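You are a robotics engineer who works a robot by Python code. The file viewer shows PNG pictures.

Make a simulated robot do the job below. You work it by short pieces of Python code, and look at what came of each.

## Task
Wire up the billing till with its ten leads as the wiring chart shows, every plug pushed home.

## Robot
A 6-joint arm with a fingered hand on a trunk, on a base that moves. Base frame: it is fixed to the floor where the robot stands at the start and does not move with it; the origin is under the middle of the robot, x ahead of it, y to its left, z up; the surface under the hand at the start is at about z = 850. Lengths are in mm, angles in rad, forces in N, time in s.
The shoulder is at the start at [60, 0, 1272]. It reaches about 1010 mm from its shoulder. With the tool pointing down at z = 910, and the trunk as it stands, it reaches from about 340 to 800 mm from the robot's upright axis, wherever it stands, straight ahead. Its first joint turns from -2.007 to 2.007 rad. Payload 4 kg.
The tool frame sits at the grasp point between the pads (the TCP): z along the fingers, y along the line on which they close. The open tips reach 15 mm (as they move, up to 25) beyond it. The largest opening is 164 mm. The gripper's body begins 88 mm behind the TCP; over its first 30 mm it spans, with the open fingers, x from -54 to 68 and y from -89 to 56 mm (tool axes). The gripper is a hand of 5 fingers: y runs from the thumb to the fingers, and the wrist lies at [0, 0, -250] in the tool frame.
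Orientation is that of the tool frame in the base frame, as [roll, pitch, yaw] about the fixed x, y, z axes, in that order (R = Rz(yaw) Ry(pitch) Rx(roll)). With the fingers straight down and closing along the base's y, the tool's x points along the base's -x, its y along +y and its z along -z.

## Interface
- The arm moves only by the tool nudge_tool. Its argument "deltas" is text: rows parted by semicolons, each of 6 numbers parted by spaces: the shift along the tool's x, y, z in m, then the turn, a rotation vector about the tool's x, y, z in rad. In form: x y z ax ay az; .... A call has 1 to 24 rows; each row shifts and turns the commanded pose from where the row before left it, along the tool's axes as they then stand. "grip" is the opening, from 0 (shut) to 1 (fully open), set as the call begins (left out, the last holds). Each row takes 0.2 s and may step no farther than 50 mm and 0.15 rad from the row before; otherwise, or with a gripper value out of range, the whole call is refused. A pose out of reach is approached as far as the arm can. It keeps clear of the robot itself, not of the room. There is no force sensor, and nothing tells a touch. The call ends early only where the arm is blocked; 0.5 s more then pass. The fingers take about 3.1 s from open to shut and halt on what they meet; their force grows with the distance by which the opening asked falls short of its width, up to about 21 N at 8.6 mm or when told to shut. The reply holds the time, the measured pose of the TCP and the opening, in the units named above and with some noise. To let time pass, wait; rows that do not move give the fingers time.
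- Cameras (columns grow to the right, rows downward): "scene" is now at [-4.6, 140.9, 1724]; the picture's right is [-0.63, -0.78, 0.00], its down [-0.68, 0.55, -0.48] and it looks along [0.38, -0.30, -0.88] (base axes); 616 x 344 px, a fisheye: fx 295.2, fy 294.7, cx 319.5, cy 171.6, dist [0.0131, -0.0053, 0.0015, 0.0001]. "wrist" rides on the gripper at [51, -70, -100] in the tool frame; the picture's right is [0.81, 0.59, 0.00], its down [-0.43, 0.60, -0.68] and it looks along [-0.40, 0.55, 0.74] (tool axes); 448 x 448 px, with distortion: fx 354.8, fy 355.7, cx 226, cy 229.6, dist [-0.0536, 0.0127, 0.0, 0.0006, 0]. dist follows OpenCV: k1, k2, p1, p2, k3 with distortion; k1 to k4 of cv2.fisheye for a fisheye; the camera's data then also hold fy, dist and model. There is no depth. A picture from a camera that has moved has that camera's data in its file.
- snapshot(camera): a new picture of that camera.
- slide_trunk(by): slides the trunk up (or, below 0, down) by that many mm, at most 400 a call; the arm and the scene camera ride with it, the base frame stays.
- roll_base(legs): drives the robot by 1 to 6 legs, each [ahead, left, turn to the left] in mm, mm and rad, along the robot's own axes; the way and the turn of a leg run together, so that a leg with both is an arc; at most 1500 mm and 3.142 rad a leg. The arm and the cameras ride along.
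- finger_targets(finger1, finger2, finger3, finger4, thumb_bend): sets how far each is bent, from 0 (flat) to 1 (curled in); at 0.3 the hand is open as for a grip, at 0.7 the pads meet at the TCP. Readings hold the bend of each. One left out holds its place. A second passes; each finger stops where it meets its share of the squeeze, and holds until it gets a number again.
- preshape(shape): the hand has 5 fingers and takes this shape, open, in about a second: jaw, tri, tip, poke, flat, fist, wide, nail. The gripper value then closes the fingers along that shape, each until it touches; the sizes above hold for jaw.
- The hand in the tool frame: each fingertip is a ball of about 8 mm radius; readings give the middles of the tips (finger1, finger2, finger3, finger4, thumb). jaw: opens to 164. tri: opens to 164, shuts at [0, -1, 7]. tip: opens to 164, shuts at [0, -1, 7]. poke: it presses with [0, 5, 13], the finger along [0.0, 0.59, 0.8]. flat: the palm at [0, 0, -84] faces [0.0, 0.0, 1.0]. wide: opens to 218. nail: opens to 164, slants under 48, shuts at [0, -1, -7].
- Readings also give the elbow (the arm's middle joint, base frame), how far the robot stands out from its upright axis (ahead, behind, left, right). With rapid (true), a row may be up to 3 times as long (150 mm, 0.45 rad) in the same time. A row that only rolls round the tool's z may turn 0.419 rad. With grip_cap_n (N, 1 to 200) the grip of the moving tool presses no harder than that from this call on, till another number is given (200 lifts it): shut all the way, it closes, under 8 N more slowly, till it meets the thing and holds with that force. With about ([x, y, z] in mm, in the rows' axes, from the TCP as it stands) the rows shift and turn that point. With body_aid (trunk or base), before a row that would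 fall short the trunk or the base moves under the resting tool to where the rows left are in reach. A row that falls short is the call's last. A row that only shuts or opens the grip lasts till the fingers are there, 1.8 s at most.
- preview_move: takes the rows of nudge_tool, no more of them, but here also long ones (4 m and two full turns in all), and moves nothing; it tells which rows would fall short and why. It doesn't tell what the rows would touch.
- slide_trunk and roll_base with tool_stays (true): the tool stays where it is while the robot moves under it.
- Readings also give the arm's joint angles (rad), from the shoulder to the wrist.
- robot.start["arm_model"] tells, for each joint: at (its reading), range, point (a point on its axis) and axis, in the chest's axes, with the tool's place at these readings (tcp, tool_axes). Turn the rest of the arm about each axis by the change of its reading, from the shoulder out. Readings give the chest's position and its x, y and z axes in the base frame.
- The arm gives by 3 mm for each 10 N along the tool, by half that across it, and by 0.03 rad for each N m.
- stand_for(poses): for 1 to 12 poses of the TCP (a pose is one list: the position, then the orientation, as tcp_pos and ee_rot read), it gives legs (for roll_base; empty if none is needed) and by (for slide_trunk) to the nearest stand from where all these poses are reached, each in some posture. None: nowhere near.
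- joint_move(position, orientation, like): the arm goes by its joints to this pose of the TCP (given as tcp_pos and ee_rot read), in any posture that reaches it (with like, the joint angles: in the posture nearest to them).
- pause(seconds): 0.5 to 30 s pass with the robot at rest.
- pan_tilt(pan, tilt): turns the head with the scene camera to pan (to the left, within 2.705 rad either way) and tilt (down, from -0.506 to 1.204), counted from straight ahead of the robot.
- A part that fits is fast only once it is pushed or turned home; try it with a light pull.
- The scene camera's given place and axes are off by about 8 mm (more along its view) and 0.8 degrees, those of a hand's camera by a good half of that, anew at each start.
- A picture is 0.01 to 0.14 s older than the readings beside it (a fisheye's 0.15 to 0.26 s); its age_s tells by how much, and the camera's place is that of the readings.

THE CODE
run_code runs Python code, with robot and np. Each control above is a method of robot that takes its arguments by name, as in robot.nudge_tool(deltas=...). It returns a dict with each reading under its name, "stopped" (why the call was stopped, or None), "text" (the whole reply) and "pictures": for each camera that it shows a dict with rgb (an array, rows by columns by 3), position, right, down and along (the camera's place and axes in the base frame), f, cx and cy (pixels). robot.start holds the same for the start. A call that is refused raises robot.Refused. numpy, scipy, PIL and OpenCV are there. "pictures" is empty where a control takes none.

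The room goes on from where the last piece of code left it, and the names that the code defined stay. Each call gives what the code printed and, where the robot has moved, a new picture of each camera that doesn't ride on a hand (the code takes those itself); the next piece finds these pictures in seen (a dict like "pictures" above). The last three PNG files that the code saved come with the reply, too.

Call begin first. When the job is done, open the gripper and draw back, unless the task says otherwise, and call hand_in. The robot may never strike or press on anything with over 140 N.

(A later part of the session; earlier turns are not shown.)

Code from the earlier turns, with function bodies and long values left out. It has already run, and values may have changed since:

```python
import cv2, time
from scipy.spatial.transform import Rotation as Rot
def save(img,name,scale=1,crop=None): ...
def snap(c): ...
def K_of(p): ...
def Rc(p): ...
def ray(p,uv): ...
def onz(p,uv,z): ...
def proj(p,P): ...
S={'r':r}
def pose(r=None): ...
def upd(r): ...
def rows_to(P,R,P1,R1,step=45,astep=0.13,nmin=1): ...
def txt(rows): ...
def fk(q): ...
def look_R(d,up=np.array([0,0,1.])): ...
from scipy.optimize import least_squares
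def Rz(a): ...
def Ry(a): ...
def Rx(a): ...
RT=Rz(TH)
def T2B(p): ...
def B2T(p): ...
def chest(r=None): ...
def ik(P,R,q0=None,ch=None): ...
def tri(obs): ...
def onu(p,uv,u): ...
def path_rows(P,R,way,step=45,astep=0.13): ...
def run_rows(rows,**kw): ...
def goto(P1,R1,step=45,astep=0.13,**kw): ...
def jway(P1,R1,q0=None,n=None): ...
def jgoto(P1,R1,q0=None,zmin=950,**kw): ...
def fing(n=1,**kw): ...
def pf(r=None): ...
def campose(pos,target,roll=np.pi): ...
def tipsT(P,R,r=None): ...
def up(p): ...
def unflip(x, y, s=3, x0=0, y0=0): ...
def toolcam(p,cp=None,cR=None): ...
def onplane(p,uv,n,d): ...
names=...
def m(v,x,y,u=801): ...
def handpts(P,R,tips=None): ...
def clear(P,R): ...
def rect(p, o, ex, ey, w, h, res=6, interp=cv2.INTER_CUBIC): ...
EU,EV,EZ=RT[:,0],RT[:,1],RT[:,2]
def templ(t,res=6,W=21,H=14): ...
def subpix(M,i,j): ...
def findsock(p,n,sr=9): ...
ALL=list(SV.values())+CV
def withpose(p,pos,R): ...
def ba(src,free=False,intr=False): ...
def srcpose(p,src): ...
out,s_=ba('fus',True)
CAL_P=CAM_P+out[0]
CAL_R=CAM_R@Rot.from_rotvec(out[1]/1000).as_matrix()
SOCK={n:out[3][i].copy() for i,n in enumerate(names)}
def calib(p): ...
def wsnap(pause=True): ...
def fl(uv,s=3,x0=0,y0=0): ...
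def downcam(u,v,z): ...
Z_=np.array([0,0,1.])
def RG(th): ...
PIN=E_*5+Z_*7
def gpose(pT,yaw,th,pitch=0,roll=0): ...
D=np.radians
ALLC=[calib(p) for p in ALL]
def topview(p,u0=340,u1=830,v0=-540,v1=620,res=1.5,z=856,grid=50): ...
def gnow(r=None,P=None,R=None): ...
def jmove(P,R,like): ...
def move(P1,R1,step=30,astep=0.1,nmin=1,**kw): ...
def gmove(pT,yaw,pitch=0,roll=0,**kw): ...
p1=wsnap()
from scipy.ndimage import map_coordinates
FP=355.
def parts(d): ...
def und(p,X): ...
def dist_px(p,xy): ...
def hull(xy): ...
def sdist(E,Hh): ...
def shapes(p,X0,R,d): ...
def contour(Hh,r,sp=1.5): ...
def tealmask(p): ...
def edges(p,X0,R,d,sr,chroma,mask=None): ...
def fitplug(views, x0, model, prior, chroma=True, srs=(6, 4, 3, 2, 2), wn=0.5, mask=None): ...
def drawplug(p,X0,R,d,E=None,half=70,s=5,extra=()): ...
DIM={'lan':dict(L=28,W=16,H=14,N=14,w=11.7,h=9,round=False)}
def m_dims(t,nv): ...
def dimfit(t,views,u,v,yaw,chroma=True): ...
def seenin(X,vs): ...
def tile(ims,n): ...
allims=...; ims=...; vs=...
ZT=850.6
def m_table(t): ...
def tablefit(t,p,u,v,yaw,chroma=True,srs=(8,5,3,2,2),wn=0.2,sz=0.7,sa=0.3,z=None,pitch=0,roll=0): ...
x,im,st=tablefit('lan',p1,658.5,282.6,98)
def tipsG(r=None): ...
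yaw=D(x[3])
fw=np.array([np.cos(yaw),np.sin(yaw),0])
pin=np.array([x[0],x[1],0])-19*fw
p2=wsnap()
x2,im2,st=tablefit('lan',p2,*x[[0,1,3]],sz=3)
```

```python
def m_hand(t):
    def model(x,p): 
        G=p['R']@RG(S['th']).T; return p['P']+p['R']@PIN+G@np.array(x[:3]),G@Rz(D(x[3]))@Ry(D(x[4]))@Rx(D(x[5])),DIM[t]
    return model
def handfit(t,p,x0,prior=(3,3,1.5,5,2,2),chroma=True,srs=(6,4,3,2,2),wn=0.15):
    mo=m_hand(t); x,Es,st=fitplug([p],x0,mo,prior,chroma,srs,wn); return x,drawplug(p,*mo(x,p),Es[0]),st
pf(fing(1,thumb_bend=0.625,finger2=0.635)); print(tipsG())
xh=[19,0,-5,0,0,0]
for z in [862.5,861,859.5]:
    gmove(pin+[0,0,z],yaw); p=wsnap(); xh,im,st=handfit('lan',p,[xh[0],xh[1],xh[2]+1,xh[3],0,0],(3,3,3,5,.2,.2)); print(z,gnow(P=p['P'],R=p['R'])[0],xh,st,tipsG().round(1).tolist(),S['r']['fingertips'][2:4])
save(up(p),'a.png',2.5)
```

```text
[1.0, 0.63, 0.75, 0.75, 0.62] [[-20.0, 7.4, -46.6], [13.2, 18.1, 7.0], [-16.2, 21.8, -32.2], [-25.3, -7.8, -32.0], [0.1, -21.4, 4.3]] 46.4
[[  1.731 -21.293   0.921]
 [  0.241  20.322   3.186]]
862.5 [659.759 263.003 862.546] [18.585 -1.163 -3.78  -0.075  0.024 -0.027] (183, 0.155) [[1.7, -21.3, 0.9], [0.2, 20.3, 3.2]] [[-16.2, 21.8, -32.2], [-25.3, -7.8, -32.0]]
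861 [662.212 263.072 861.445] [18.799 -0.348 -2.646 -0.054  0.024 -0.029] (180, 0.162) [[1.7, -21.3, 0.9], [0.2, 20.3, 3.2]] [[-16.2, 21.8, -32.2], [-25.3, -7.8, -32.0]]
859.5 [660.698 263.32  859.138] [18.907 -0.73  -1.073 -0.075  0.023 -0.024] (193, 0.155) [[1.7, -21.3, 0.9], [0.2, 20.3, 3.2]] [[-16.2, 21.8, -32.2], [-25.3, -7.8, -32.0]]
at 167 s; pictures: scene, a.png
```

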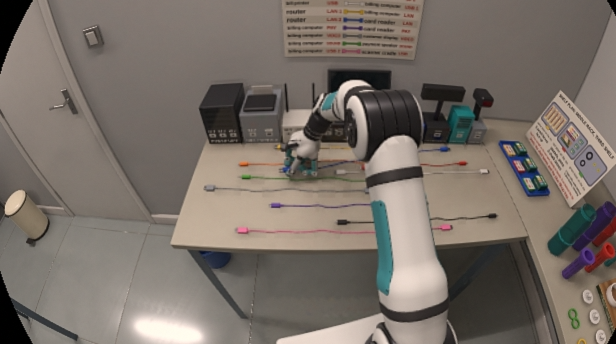

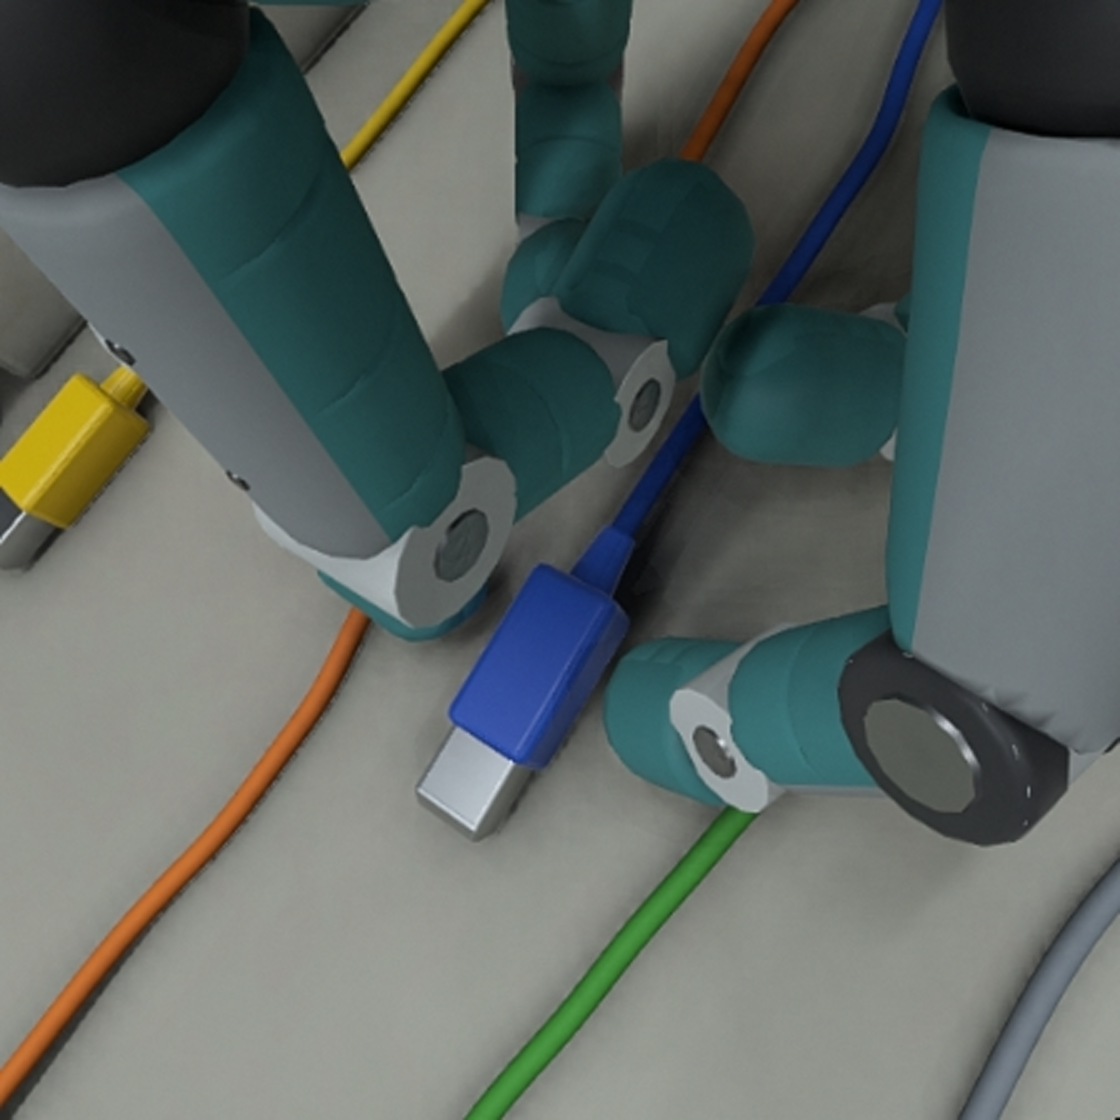

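```python
for z in [858.5,857.5]:
    gmove(pin+[0,0,z],yaw); p=wsnap(); xh,im,st=handfit('lan',p,[xh[0],xh[1],xh[2]+1,xh[3],0,0],(3,3,3,5,.2,.2)); print(z,gnow(P=p['P'],R=p['R'])[0],xh,st,tipsG().round(1).tolist(),S['r']['fingertips'][2:4],S['r']['bend'])
```

```text
858.5 [660.465 263.478 858.531] [18.335 -0.557 -0.304 -0.038  0.022 -0.028] (193, 0.154) [[0.9, -20.7, 1.7], [0.2, 20.3, 3.2]] [[-16.2, 21.8, -32.2], [-25.3, -7.8, -32.0]] [1.0, 0.63, 0.75, 0.75, 0.62]
857.5 [661.606 261.557 858.82 ] [18.959 -0.399 -0.591  0.001  0.029 -0.029] (188, 0.163) [[2.1, -20.1, 0.7], [0.2, 20.3, 3.2]] [[-16.2, 21.8, -32.2], [-25.3, -7.8, -32.0]] [1.0, 0.63, 0.75, 0.75, 0.62]
at 169 s; pictures: scene
```

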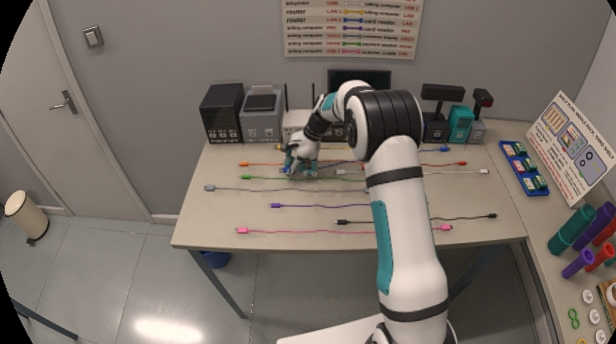

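```python
gmove(pin+[0,0,859],yaw)
pf(fing(2,thumb_bend=0.72,finger2=0.72)); print(tipsG())
p3=wsnap(); xh,im,st=handfit('lan',p3,[19,0,-0.6,0,0,0]); print(xh,st,tipsG())
save(up(p3),'a.png',2.5); save(im,'b.png')
```

```text
[1.0, 0.59, 0.75, 0.75, 0.79] [[-20.0, 7.4, -46.6], [18.2, 22.3, 10.3], [-16.2, 21.8, -32.2], [-25.3, -7.8, -32.0], [0.2, 3.0, -1.3]] 35.7
[[  6.333 -26.833  -0.37 ]
 [ -8.962  -2.915   4.635]]
[18.282 -0.353 -0.763  1.086 -0.124  0.128] (57, 0.219) [[  4.67  -22.258  -0.348]
 [ -5.997   3.802   2.588]]
at 173 s; pictures: scene, a.png, b.png
```

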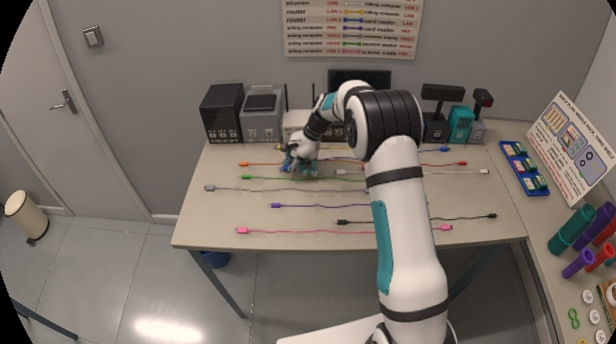

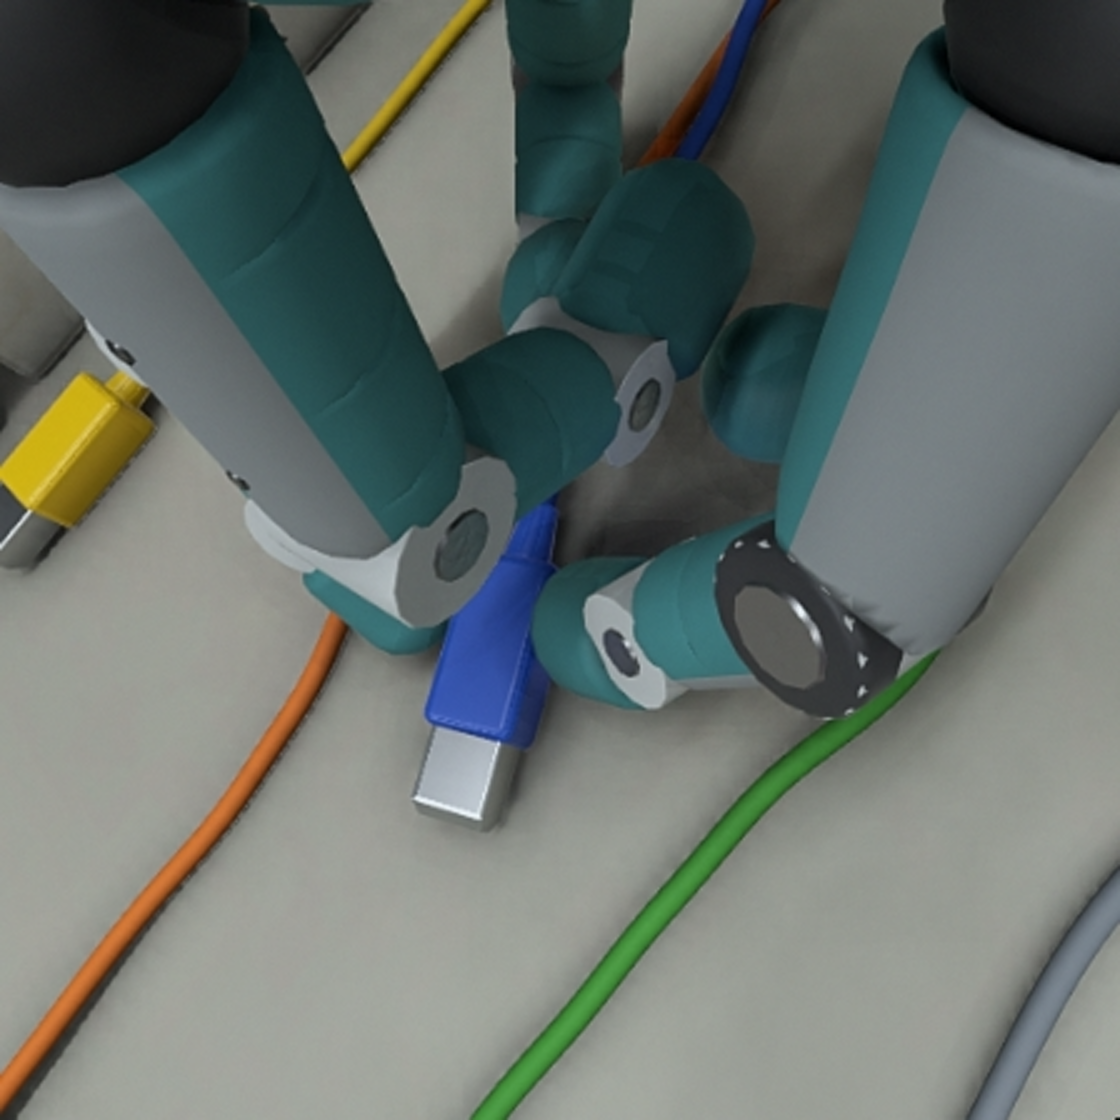

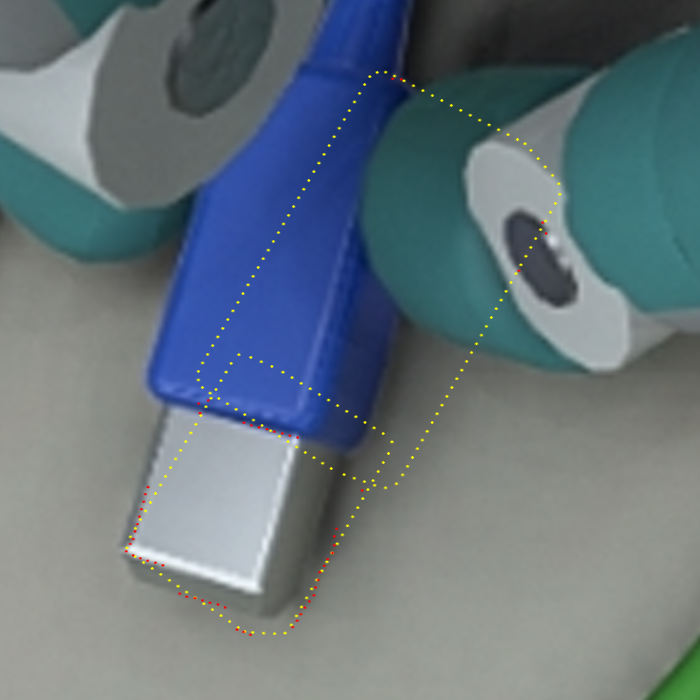

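```python
for i in range(5):
    upd(robot.pause(seconds=0.5)); print(S['r']['bend'],tipsG().round(1).tolist())
p3=wsnap(); save(up(p3),'a.png',2)
```

```text
[1.0, 0.61, 0.75, 0.75, 0.75] [[5.2, -22.4, 0.7], [-6.1, 1.7, 1.8]]
[1.0, 0.6, 0.75, 0.75, 0.73] [[5.2, -23.6, 0.7], [-8.0, -1.5, 4.3]]
[1.0, 0.6, 0.75, 0.75, 0.74] [[5.7, -24.2, 0.7], [-7.3, 1.0, 4.4]]
[1.0, 0.61, 0.75, 0.75, 0.73] [[4.9, -23.2, -0.0], [-5.9, 1.3, 2.3]]
[1.0, 0.61, 0.75, 0.75, 0.74] [[4.9, -23.2, -0.0], [-7.4, 1.3, 4.6]]
at 176 s; pictures: scene, a.png
```

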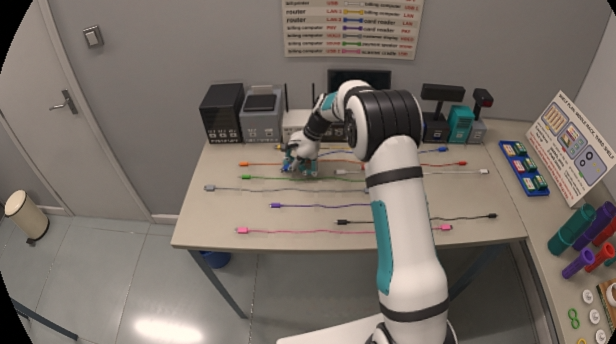

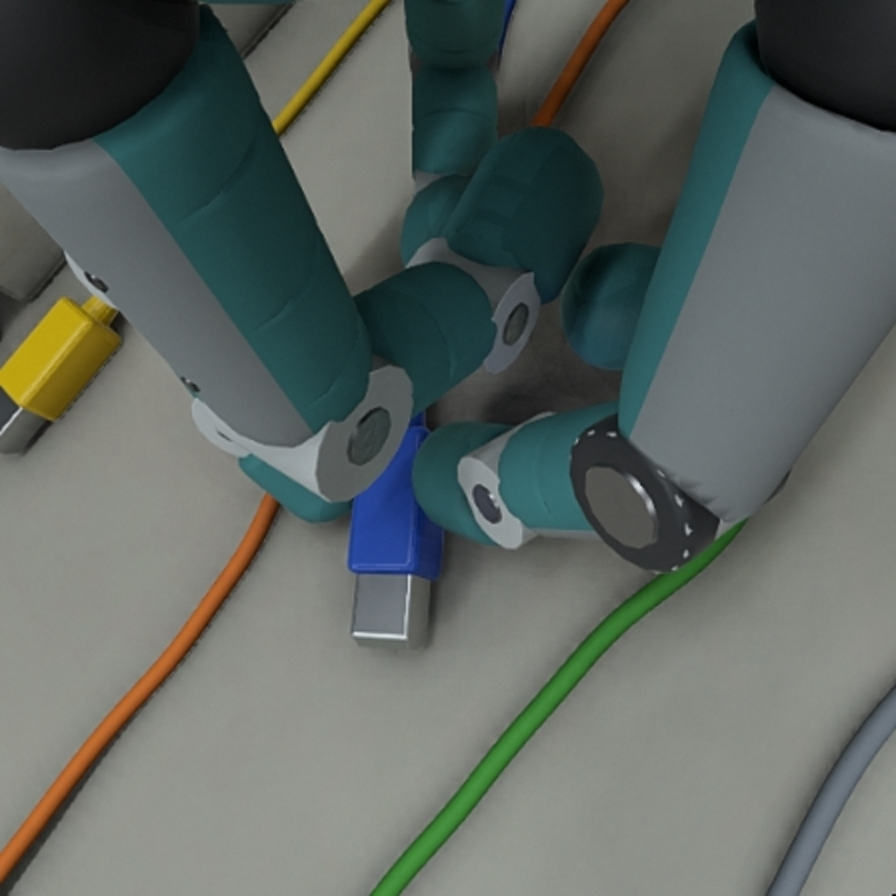

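```python
pf(fing(2,thumb_bend=0.6,finger2=0.58))
gmove(pin+[0,0,885],yaw,step=10)
p=wsnap()
def colmask(p,col):
    h=cv2.cvtColor(cv2.GaussianBlur(p['rgb'],(0,0),0.6),cv2.COLOR_RGB2HSV).astype(int); H,Sa,V=h[...,0],h[...,1],h[...,2]
    lim={'blue':(106,120,120),'yellow':(21,31,120),'orange':(7,17,120),'green':(48,68,100),'purple':(123,138,90),'pink':(155,174,50)}
    if col=='red': return ((H<5)|(H>174))&(Sa>120)
    a,b,c=lim[col]; return (H>=a)&(H<=b)&(Sa>c)&(V>25)
g=gnow(P=p['P'],R=p['R'])[0]
save(topview(p,g[0]-60,g[0]+60,g[1]-60,g[1]+60,6,857,10),'a.png')
```

```text
[1.0, 0.58, 0.75, 0.75, 0.6] [[-20.0, 7.4, -46.6], [19.5, 24.8, 8.3], [-16.2, 21.8, -32.2], [-25.3, -7.8, -32.0], [-0.5, -27.8, 5.3]] 50.6
at 181 s; pictures: scene, a.png
```

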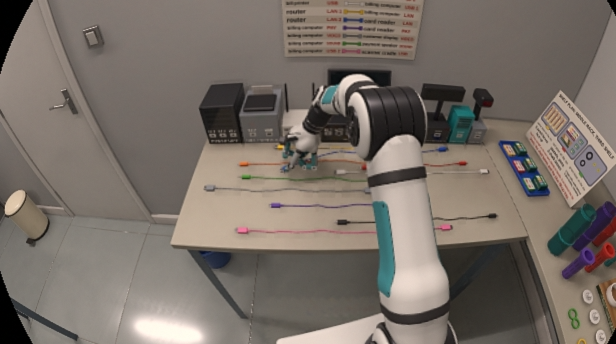

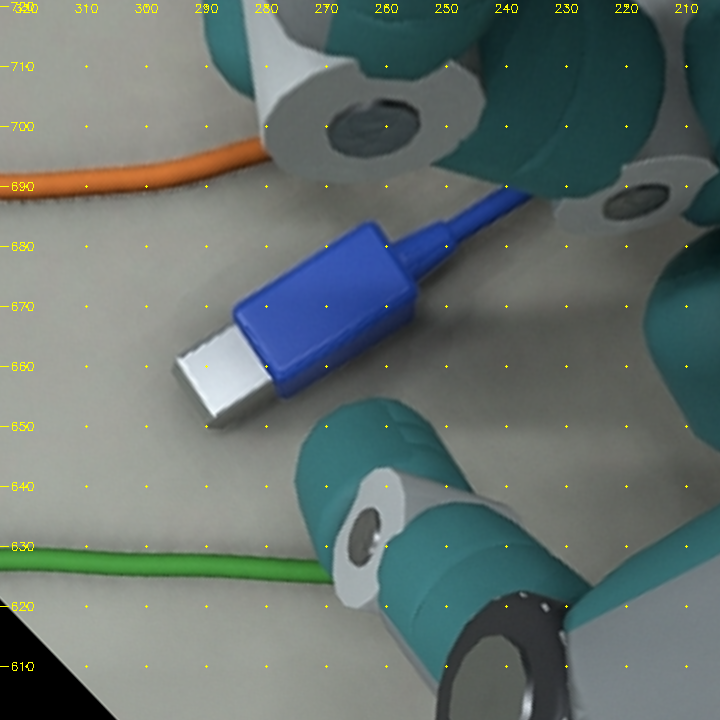

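```python
gmove([600,264,980],yaw)
pf(fing(3,finger1=0.5)); 
upd(robot.preshape(shape='poke')); upd(robot.pause(seconds=2)); pf()
pf(fing(3,finger1=0.55,finger4=0.55))
for b in [0.85,1.0]:
    pf(fing(3,thumb_bend=b))
pf(fing(2,finger1=0.63,finger4=0.63))
pB=wsnap(); save(up(pB),'a.png',2.5)
```

```text
[0.5, 0.57, 0.75, 0.75, 0.6] [[46.9, -15.3, 5.5], [20.3, 27.8, 6.6], [-16.2, 21.8, -32.2], [-25.3, -7.8, -32.0], [0.2, -28.0, 6.4]] 33.1
[0.76, 0.76, 0.75, 0.75, 0.82] [[26.2, -8.3, -32.8], [15.9, 22.5, -31.8], [-16.2, 21.8, -32.2], [-25.3, -7.8, -32.0], [0.3, 0.3, 7.5]] 0.2
[0.62, 0.76, 0.75, 0.62, 0.82] [[27.9, -8.6, -1.7], [15.9, 22.5, -31.8], [-16.2, 21.8, -32.2], [-28.2, -8.7, -1.2], [0.3, 0.3, 7.5]] 15.4
[0.55, 0.76, 0.75, 0.55, 0.85] [[37.1, -11.9, 6.2], [15.9, 22.5, -31.8], [-16.2, 21.8, -32.2], [-37.1, -12.1, 7.6], [-0.1, 16.0, -14.3]] 34.7
[0.55, 0.76, 0.75, 0.55, 1.0] [[37.1, -11.9, 6.2], [15.9, 22.5, -31.8], [-16.2, 21.8, -32.2], [-37.1, -12.1, 7.6], [0.9, 28.7, -40.0]] 56.1
[0.63, 0.76, 0.75, 0.63, 1.0] [[22.3, -6.8, 6.9], [15.9, 22.5, -31.8], [-16.2, 21.8, -32.2], [-20.7, -7.0, 6.6], [0.9, 28.7, -40.0]] 47.2
at 200 s; pictures: scene, a.png
```

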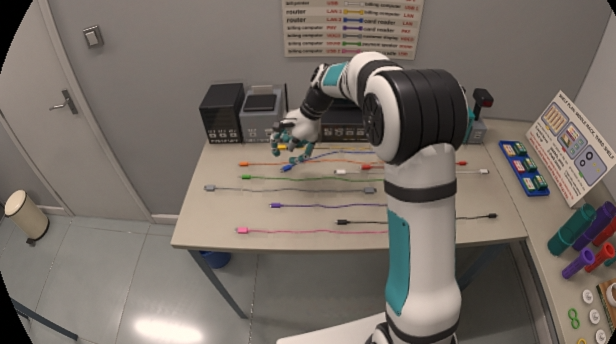

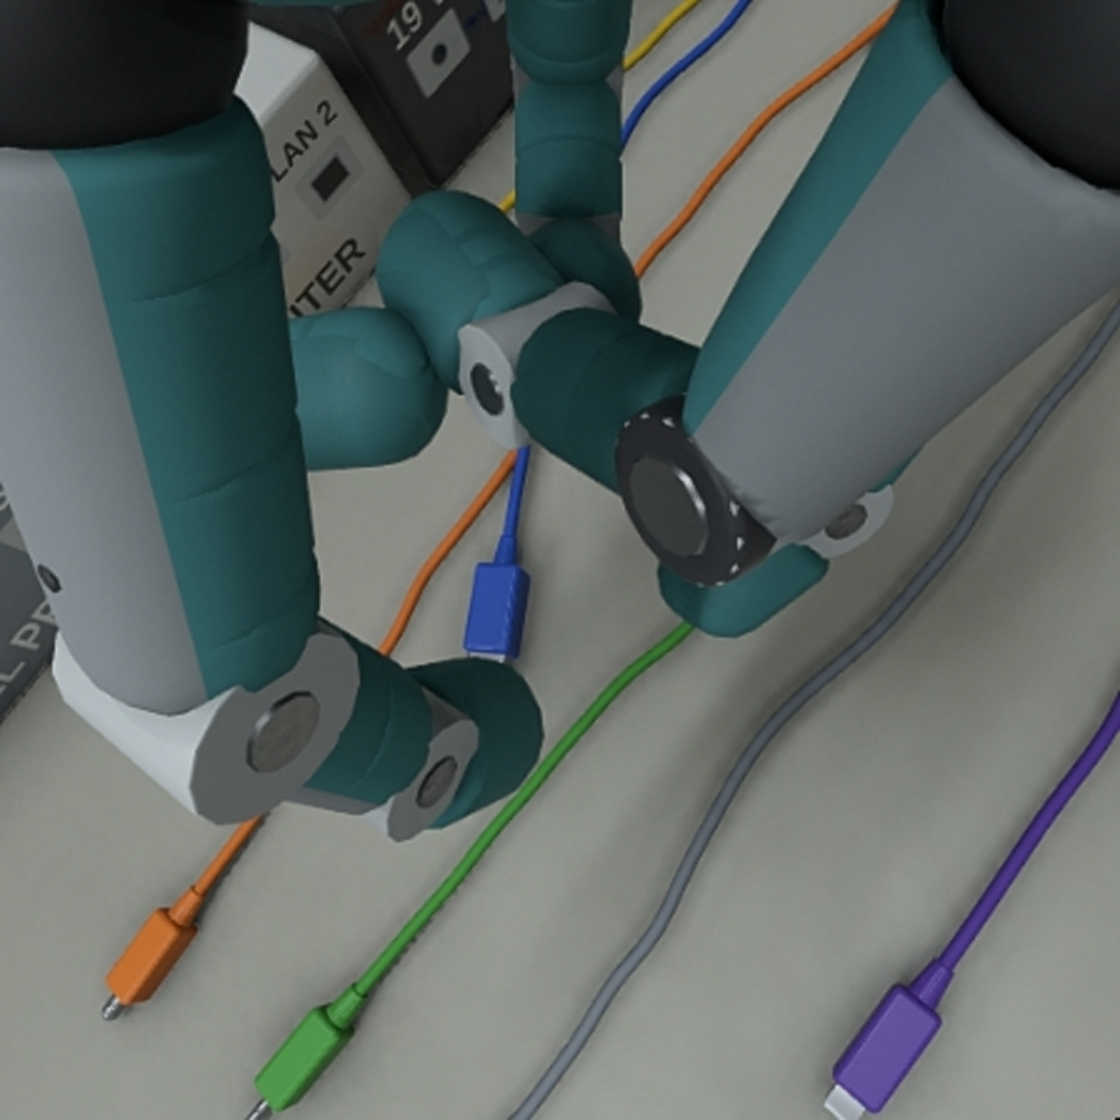

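```python
az=np.radians(-90); E_=np.array([np.cos(az),np.sin(az),0]); Y_=np.cross(E_,Z_); PIN=E_*5+Z_*7
def tipsG(r=None):
    r=r or S['r']; return (np.array(r['fingertips'])[[0,3]]-PIN)@RG(S['th']).T
print(tipsG())
def iks(P,R,ch=None):
    sol=[]
    for q0 in ([0,0.7,0,1.5,0,0.8,2],[0,0.7,0,1.5,0,0.8,0],[0,0.7,0,1.5,0,0.8,-2],[0,0.7,0,1.5,2.3,-0.8,0],[0,0.7,0,1.5,-2.3,-0.8,0]):
        q,e=ik(P,R,q0,ch)
        if e<1e-4 and not any(np.abs(q-s).max()<0.01 for s in sol): sol.append(q)
    return sol
for pT,yaw in [([780,0,895],0),([780,-200,895],0),([780,190,895],0),([780,-449,895],0),([672,264,858],D(122)),([660,270,858],D(90)),([420,200,858],D(90)),([570,-10,858],D(-90)),([450,-420,858],D(-90))]:
    print(pT,iks(*gpose(pT,yaw,S['th'])))
```

```text
[[  1.542 -22.3     0.933]
 [  1.578  20.7     1.292]]
[780, 0, 895] []
[780, -200, 895] [array([0.599, 0.759, 0.   , 1.371, 0.306, 0.569, 2.571]), array([ 0.6  ,  0.759,  0.   ,  1.372, -2.836, -0.569, -0.571])]
[780, 190, 895] [array([-0.032,  0.721,  0.   ,  1.436, -0.261,  0.526, -2.663])]
[780, -449, 895] [array([0.914, 1.304, 0.   , 0.382, 0.336, 1.082, 2.376]), array([ 0.914,  1.303,  0.   ,  0.384, -2.806, -1.082, -0.766])]
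[672, 264, 858] [array([0.046, 0.99 , 0.   , 1.054, 0.474, 1.309, 1.042]), array([ 0.046,  0.99 ,  0.   ,  1.054, -2.667, -1.309, -2.1  ])]
[660, 270, 858] [array([0.041, 0.761, 0.   , 1.47 , 0.627, 0.903, 1.385]), array([ 0.041,  0.761,  0.   ,  1.471, -2.515, -0.902, -1.756])]
[420, 200, 858] [array([0.091, 0.235, 0.   , 2.353, 0.86 , 0.66 , 1.008]), array([ 0.092,  0.235,  0.   ,  2.353, -2.282, -0.66 , -2.134])]
[570, -10, 858] [array([ 0.061,  0.547,  0.   ,  1.846,  2.536, -0.941,  2.171]), array([ 0.06 ,  0.548,  0.   ,  1.846, -0.605,  0.941, -0.97 ])]
[450, -420, 858] [array([ 0.923,  0.507,  0.   ,  1.918,  2.348, -0.538,  1.554]), array([ 0.923,  0.507,  0.   ,  1.918, -0.793,  0.538, -1.588])]
at 200 s; pictures: none, as the robot has not moved
```

```python
yaw=D(122); P,R=gpose([668,262,970],D(110),S['th']); print(iks(P,R))
P,R=gpose([672,264,885],yaw,S['th']); print(iks(P,R))
upd(robot.slide_trunk(by=80,tool_stays=True))
P,R=gpose([672,264,960],yaw,S['th']); print(iks(P,R))
jmove(P,R,[0,0.9,0,1.1,0.5,1.2,1.0])
gmove([672,264,885],yaw); p=wsnap(); print(gnow(P=p['P'],R=p['R']),S['r']['joint angles'])
x,im,st=tablefit('lan',p,662,280,122); print(x,st); save(im,'b.png'); save(up(p),'a.png',2)
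```

```text
[array([0.057, 0.762, 0.   , 1.166, 0.499, 1.327, 1.263]), array([ 0.057,  0.762,  0.   ,  1.166, -2.642, -1.327, -1.879])]
[array([0.046, 0.955, 0.   , 1.048, 0.47 , 1.346, 1.061]), array([ 0.046,  0.954,  0.   ,  1.048, -2.672, -1.346, -2.08 ])]
[array([0.046, 0.957, 0.   , 1.052, 0.471, 1.341, 1.058]), array([ 0.046,  0.957,  0.   ,  1.052, -2.671, -1.341, -2.083])]
(array([671.925, 263.93 , 884.267]), array([122.025,   0.163,   0.134])) [0.044, 1.063, 0.0, 1.058, 0.483, 1.241, 1.009]
[661.454 280.326 857.406 122.563   0.056  -0.037] (141, 0.173)
at 206 s; pictures: scene, b.png, a.png
```

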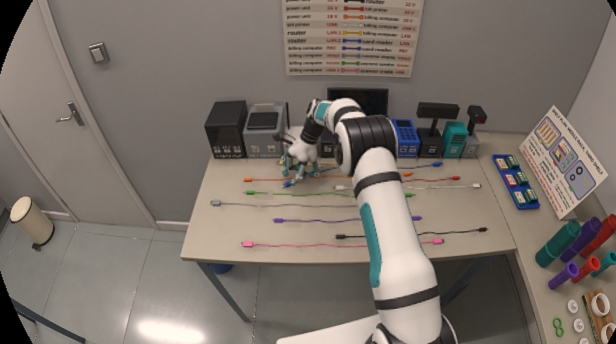

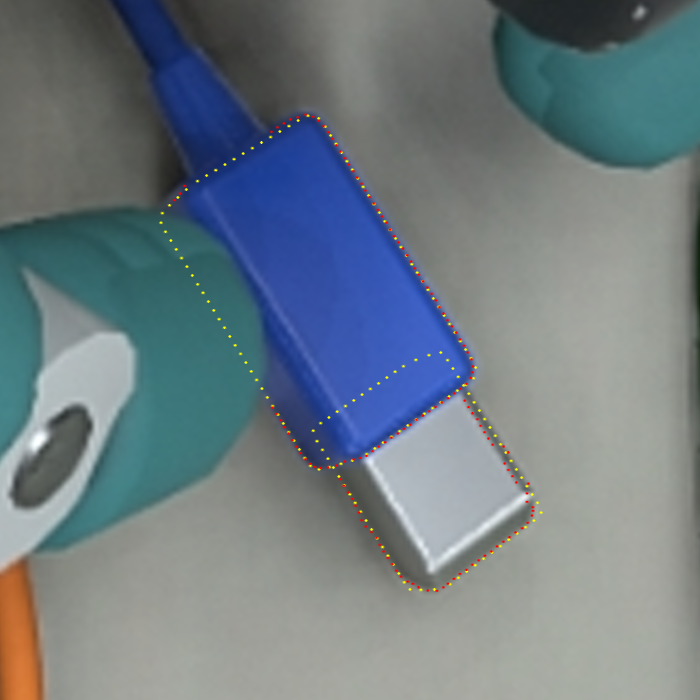

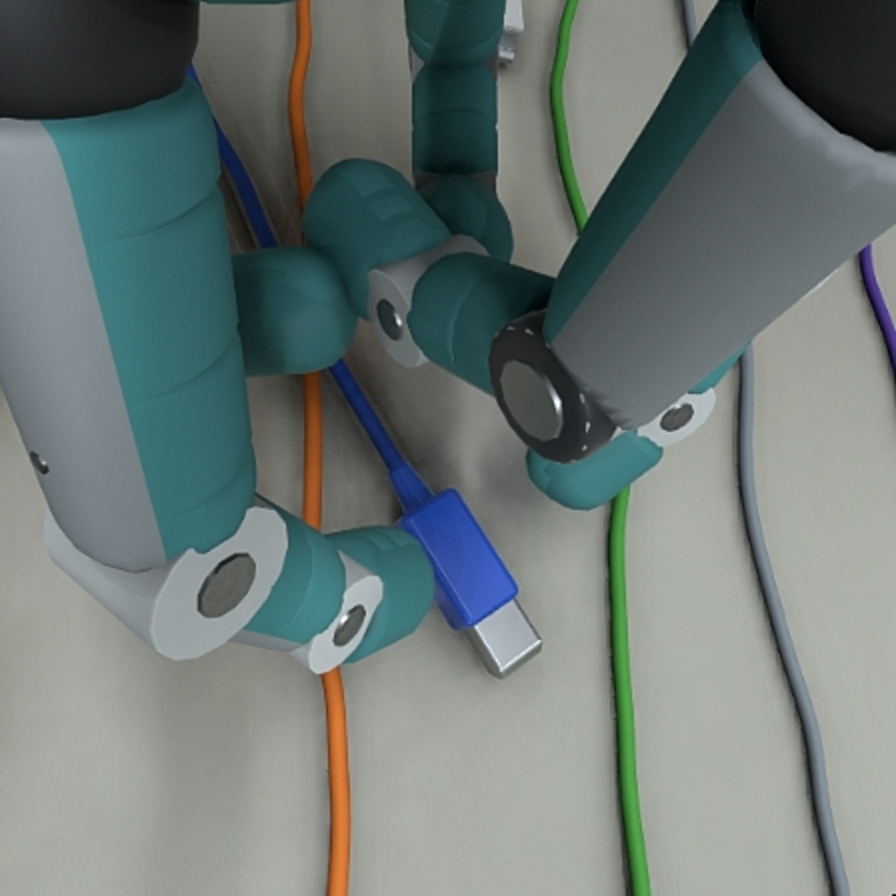

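```python
yaw=D(x[3]); fw=np.array([np.cos(yaw),np.sin(yaw),0]); pin=np.array([x[0],x[1],0])-18*fw
pf(fing(1,finger1=0.645,finger4=0.645)); print(tipsG())
gmove(pin+[0,0,868],yaw,step=10); gmove(pin+[0,0,859.5],yaw,step=5)
p=wsnap(); xh,im0,st=handfit('lan',p,[18,0,-1.5,0,0,0],(3,3,3,5,.2,.2)); print(xh,st,tipsG().round(1).tolist())
ims=[im0]
for b in [0.68,0.72]:
    fing(2,finger1=b,finger4=b); p=wsnap(); xh,im,st=handfit('lan',p,xh); print(b,xh,st,tipsG().round(1).tolist(),S['r']['bend']); ims.append(im)
save(np.hstack(ims),'b.png',0.8)
```

```text
[0.64, 0.76, 0.75, 0.64, 1.0] [[20.3, -6.2, 6.8], [15.9, 22.5, -31.8], [-16.2, 21.8, -32.2], [-18.7, -6.3, 7.1], [0.2, 29.0, -39.9]] 46.4
[[  0.966 -20.3     0.74 ]
 [  1.195  18.7     0.522]]
[17.588 -0.555 -1.324  0.224  0.016  0.021] (170, 0.155) [[1.2, -17.7, 1.9], [1.2, 18.7, 0.5]]
0.68 [16.958  0.056 -2.577  5.639  0.619  1.361] (123, 0.153) [[0.7, -13.6, -1.0], [-0.6, 13.3, -1.8]] [0.66, 0.76, 0.75, 0.67, 1.0]
0.72 [16.912  0.006 -3.302  5.748  0.936  1.777] (123, 0.147) [[-0.6, -14.3, -1.7], [-1.7, 13.3, -1.7]] [0.66, 0.76, 0.75, 0.67, 1.0]
at 214 s; pictures: scene, b.png
```

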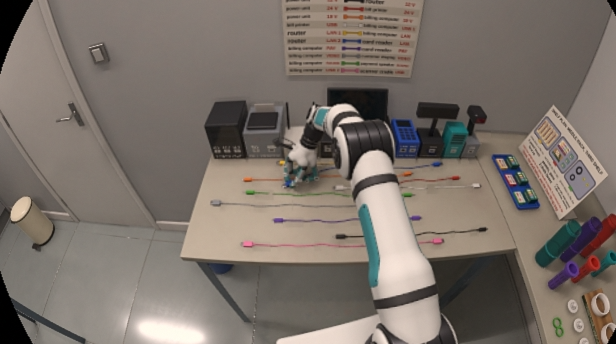

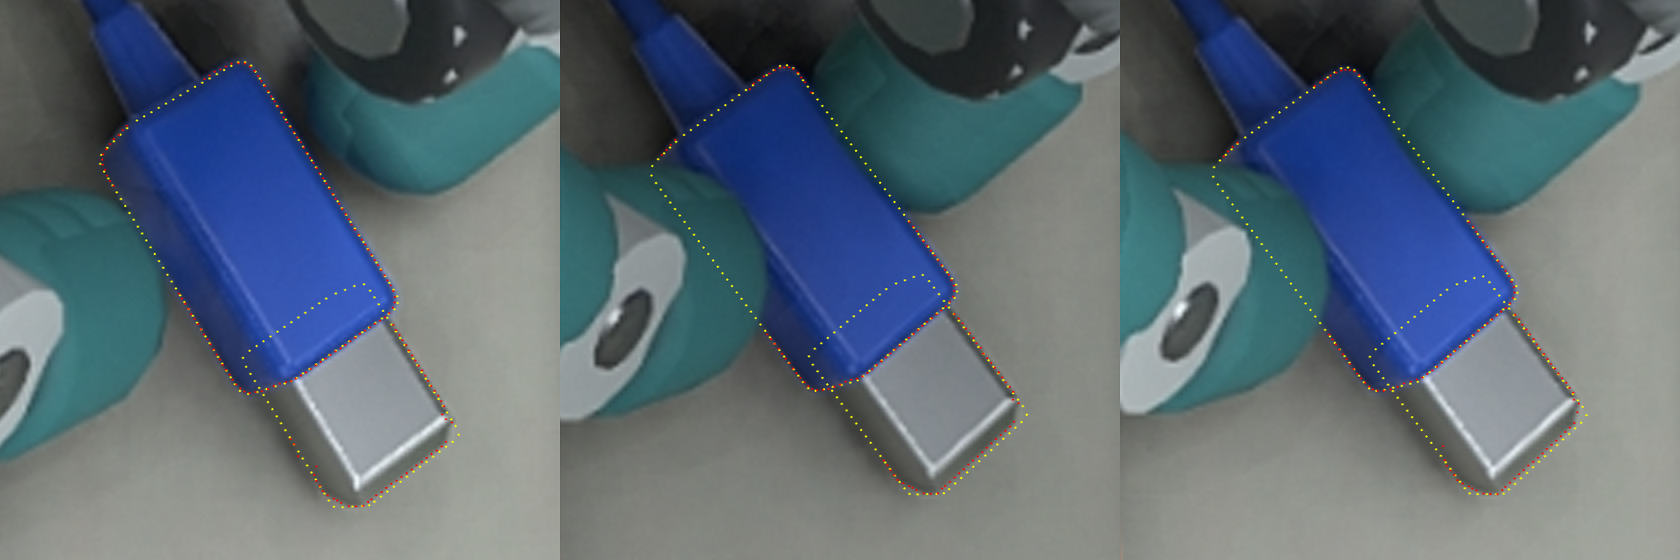

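```python
ims=[]
for z in [868,895,930]:
    gmove(pin+[0,0,z],yaw,step=10); p=wsnap(); xh,im,st=handfit('lan',p,xh,(3,3,1.5,5,5,5)); print(z,xh,st,tipsG().round(1).tolist(),S['r']['bend']); ims.append(im)
save(np.hstack(ims),'b.png',0.8)
```

```text
868 [15.16  -0.715 -4.823  4.624  1.741  2.167] (133, 0.135) [[-1.3, -14.6, -3.3], [-3.2, 13.1, -2.4]] [0.66, 0.76, 0.75, 0.67, 1.0]
895 [15.196 -0.497 -5.419  4.573  1.265  1.405] (132, 0.132) [[-1.3, -14.6, -3.3], [-3.2, 13.1, -2.4]] [0.66, 0.76, 0.75, 0.67, 1.0]
930 [15.172 -0.584 -5.36   4.165  1.102  1.52 ] (133, 0.14) [[-1.3, -14.6, -3.3], [-3.2, 13.1, -2.4]] [0.66, 0.76, 0.75, 0.67, 1.0]
at 219 s; pictures: scene, b.png
```

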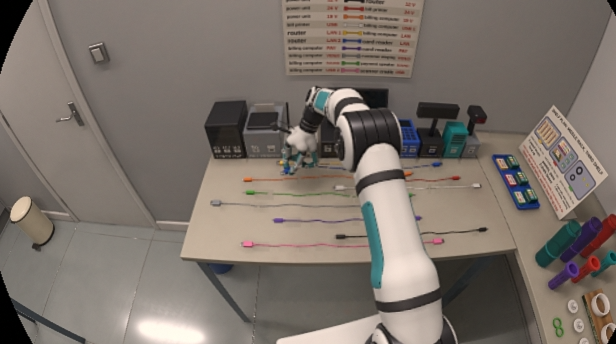

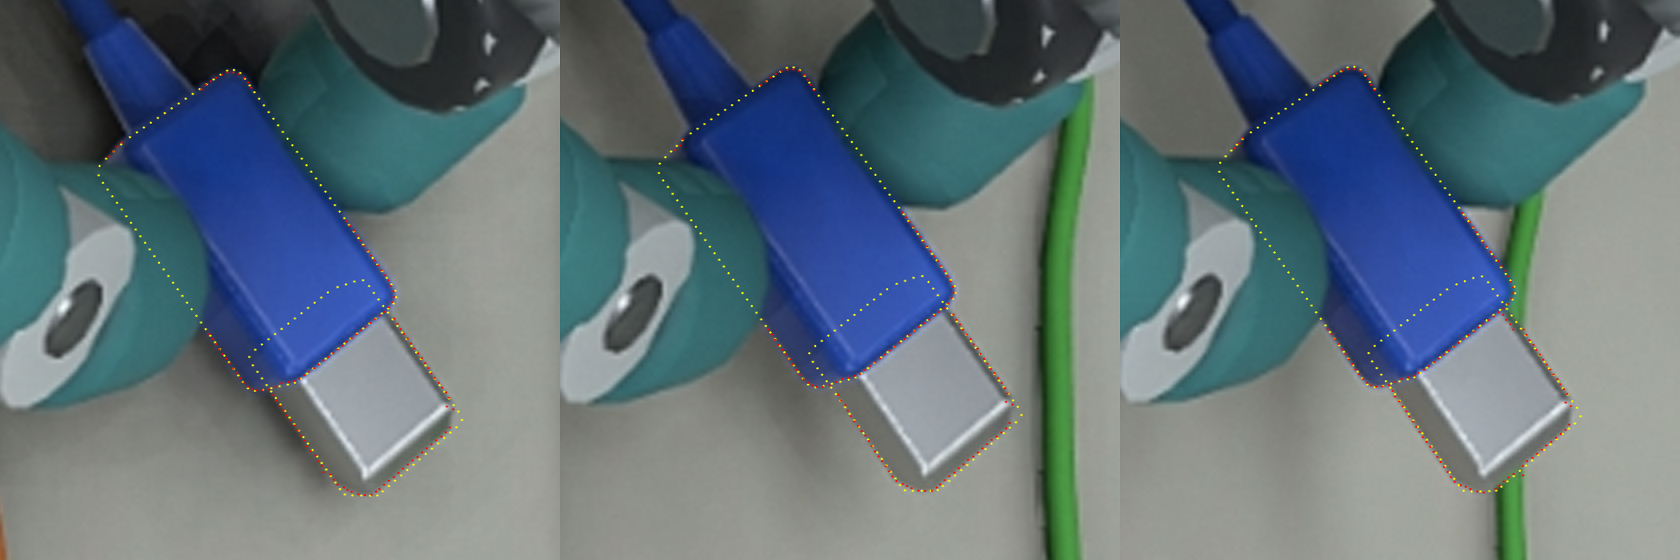

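```python
def baseT():
    x,y,h=S['r']['robot x, y, heading']; return B2T([x,y,0])[:2],h
def base_to(u,v,stay=True):
    x,y,h=S['r']['robot x, y, heading']; d=Rz(-h)@(T2B([u,v,0])-[x,y,0])
    r=upd(robot.roll_base(legs=[[float(d[0]),float(d[1]),float(-h)]],tool_stays=stay)); print('base',baseT(),r['joint angles']); return r
gmove([650,230,940],D(70)); print(S['r']['joint angles'])
base_to(0,400); print(gnow(), B2T(S['cmd'][0]), B2T(pose()[0]))
upd(robot.slide_trunk(by=-100,tool_stays=True)); print(gnow())
print(iks(*gpose([780,190,900],0,S['th'])))
```

```text
[0.073, 0.614, 0.0, 1.717, 0.703, 0.675, 1.571]
base (array([ -0.363, 400.769]), -0.0) [0.759, 0.784, 0.0, 1.421, 0.55, 1.087, 1.115]
(array([647.271, 230.443, 938.358]), array([69.832,  0.063, -0.057])) [647.366 222.763 943.833] [644.614 223.219 942.2  ]
(array([647.319, 230.662, 938.858]), array([69.832,  0.063, -0.057]))
[array([0.617, 0.739, 0.   , 1.338, 0.293, 0.624, 2.574]), array([ 0.617,  0.739,  0.   ,  1.338, -2.848, -0.624, -0.568])]
at 232 s; pictures: scene
```

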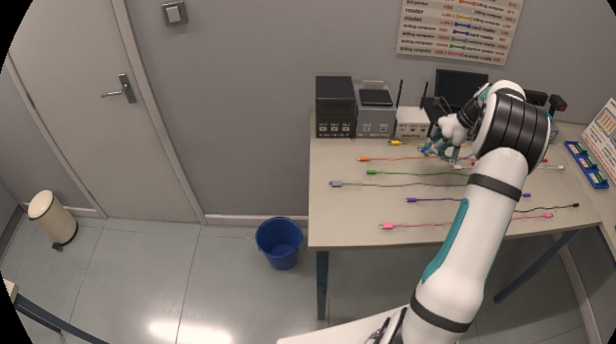

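```python
def Rh(xh): return Rz(D(xh[3]))@Ry(D(xh[4]))@Rx(D(xh[5]))
def plugpose(XT,xh,Rp=np.eye(3)):
    G=RT@Rp@Rh(xh).T; R=G@RG(S['th']); return T2B(XT)-G@np.array(xh[:3])-R@PIN,R
sk='RL2'
P,R=plugpose([720,191,925],xh); print(iks(P,R))
jmove(P,R,[0.6,0.7,0,1.4,0.3,0.6,2.5]); print(S['r']['joint angles'])
P,R=plugpose(SOCK[sk]+[-13-25,0,0],xh); move(P,R,step=15)
p=wsnap(); xh,im,st=handfit('lan',p,xh,(3,3,1.5,5,5,5)); print(xh,st,tipsG().round(1).tolist())
save(up(p),'a.png',2.5); save(rect(p,T2B(SOCK[sk]),-EV,-EZ,140,100,6),'b.png')
```

```text
[array([0.638, 0.492, 0.   , 1.668, 0.276, 0.501, 2.609])]
[0.635, 0.492, 0.0, 1.663, 0.264, 0.506, 2.625]
[15.245 -0.506 -4.864  4.654 -0.386  0.663] (136, 0.155) [[-1.3, -14.6, -3.3], [-3.6, 11.6, -2.6]]
at 237 s; pictures: scene, a.png, b.png
```

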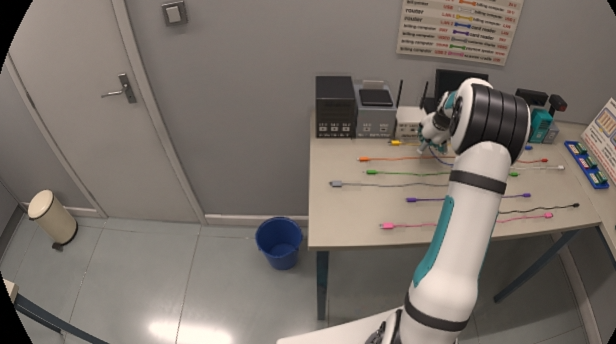

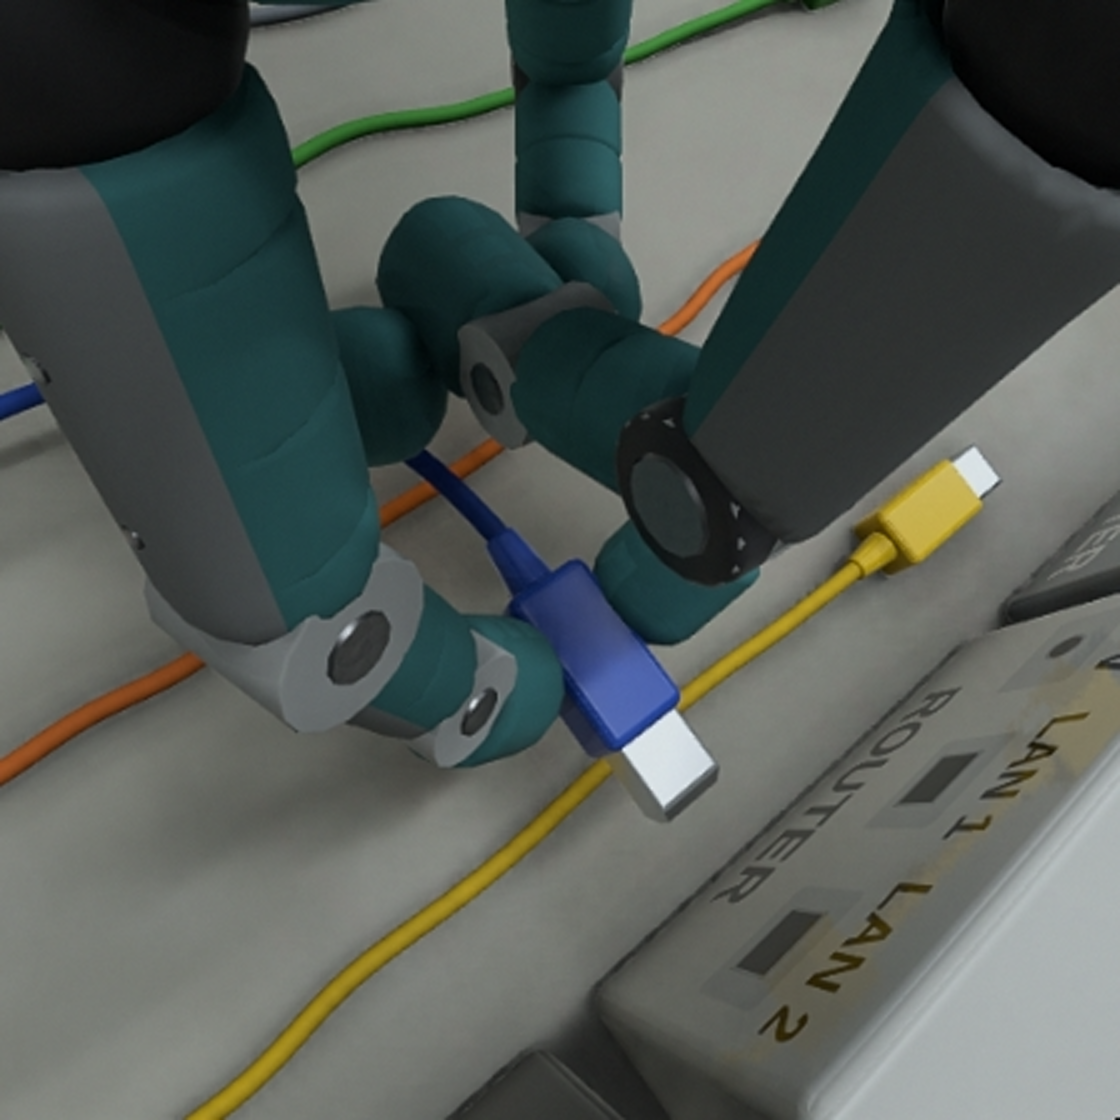

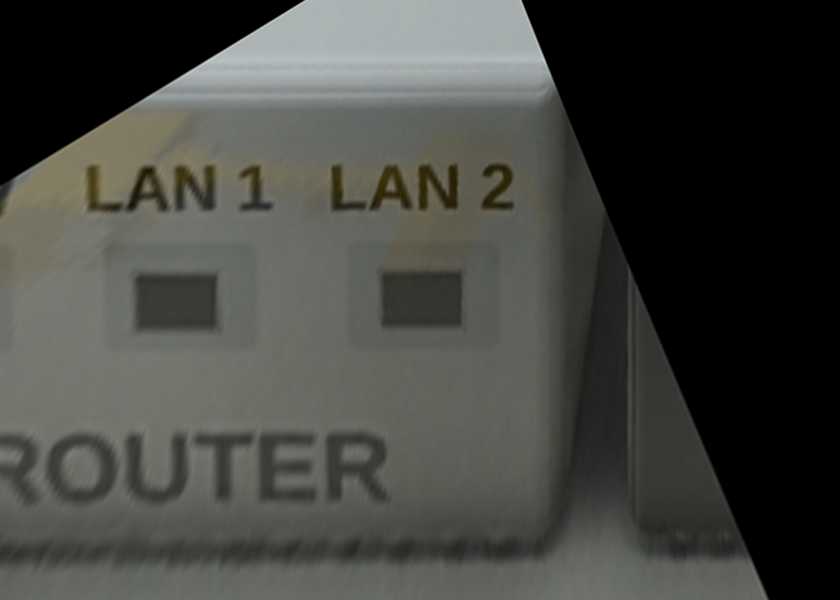

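```python
REF=[]
for k,p in enumerate(ALL):
    P,R=srcpose(p,'fus'); P=P+out[4][k,:3]; R=Rot.from_rotvec(out[4][k,3:]/1000).as_matrix()@R
    REF.append(withpose(p,P+R@CAL_P,R@CAL_R))
vs_=np.array([SOCK[n][1] for n in names])[::-1]; us_=np.array([SOCK[n][0] for n in names])[::-1]
RES=6
def faceref(n,W=130,Hh=76):
    c=T2B(SOCK[n]); st=[];ws=[]
    for p in REF:
        d=p['position']-c; cosv=-(d@EU)/np.linalg.norm(d)
        uv=proj(p,c)
        if cosv<0.55 or not(-60<uv[0]<508 and -60<uv[1]<508): continue
        im=rect(p,c,-EV,-EZ,W,Hh,RES).astype(np.float32).mean(2)
        q=dict(p); ok=(1-tealmask(p) if n not in('SSND','DVID','NUSB') else np.ones((448,448),np.uint8)).astype(np.uint8)*255; ok[:2]=0;ok[-2:]=0;ok[:,:2]=0;ok[:,-2:]=0
        if n in('SSND','DVID','NUSB'): ok[190:,:45]=0; ok[200:,385:]=0; ok[310:,195:245]=0; ok[300:,:75]=0
        q['rgb']=ok; m=rect(q,c,-EV,-EZ,W,Hh,RES,cv2.INTER_LINEAR)>250
        if m.mean()<0.2: continue
        im[~m]=np.nan; st.append(im)
    st=np.array(st); med=np.nanmedian(st,0)
    for i in range(len(st)): st[i]*=np.nanmedian(med/np.maximum(st[i],1))
    return np.nan_to_num(np.nanmedian(st,0))
import warnings; warnings.filterwarnings('ignore')
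t0=time.time(); FREF={n:faceref(n) for n in names}; print(time.time()-t0)
save(tile([np.clip(FREF[n]*1.6,0,255).astype(np.uint8) for n in ['P24','B24','RL1','CLAN','CVID','KLAN','DVID','SSND','NUSB']],3),'a.png',0.7)
```

```text
39.91778326034546
at 237 s; pictures: a.png
```

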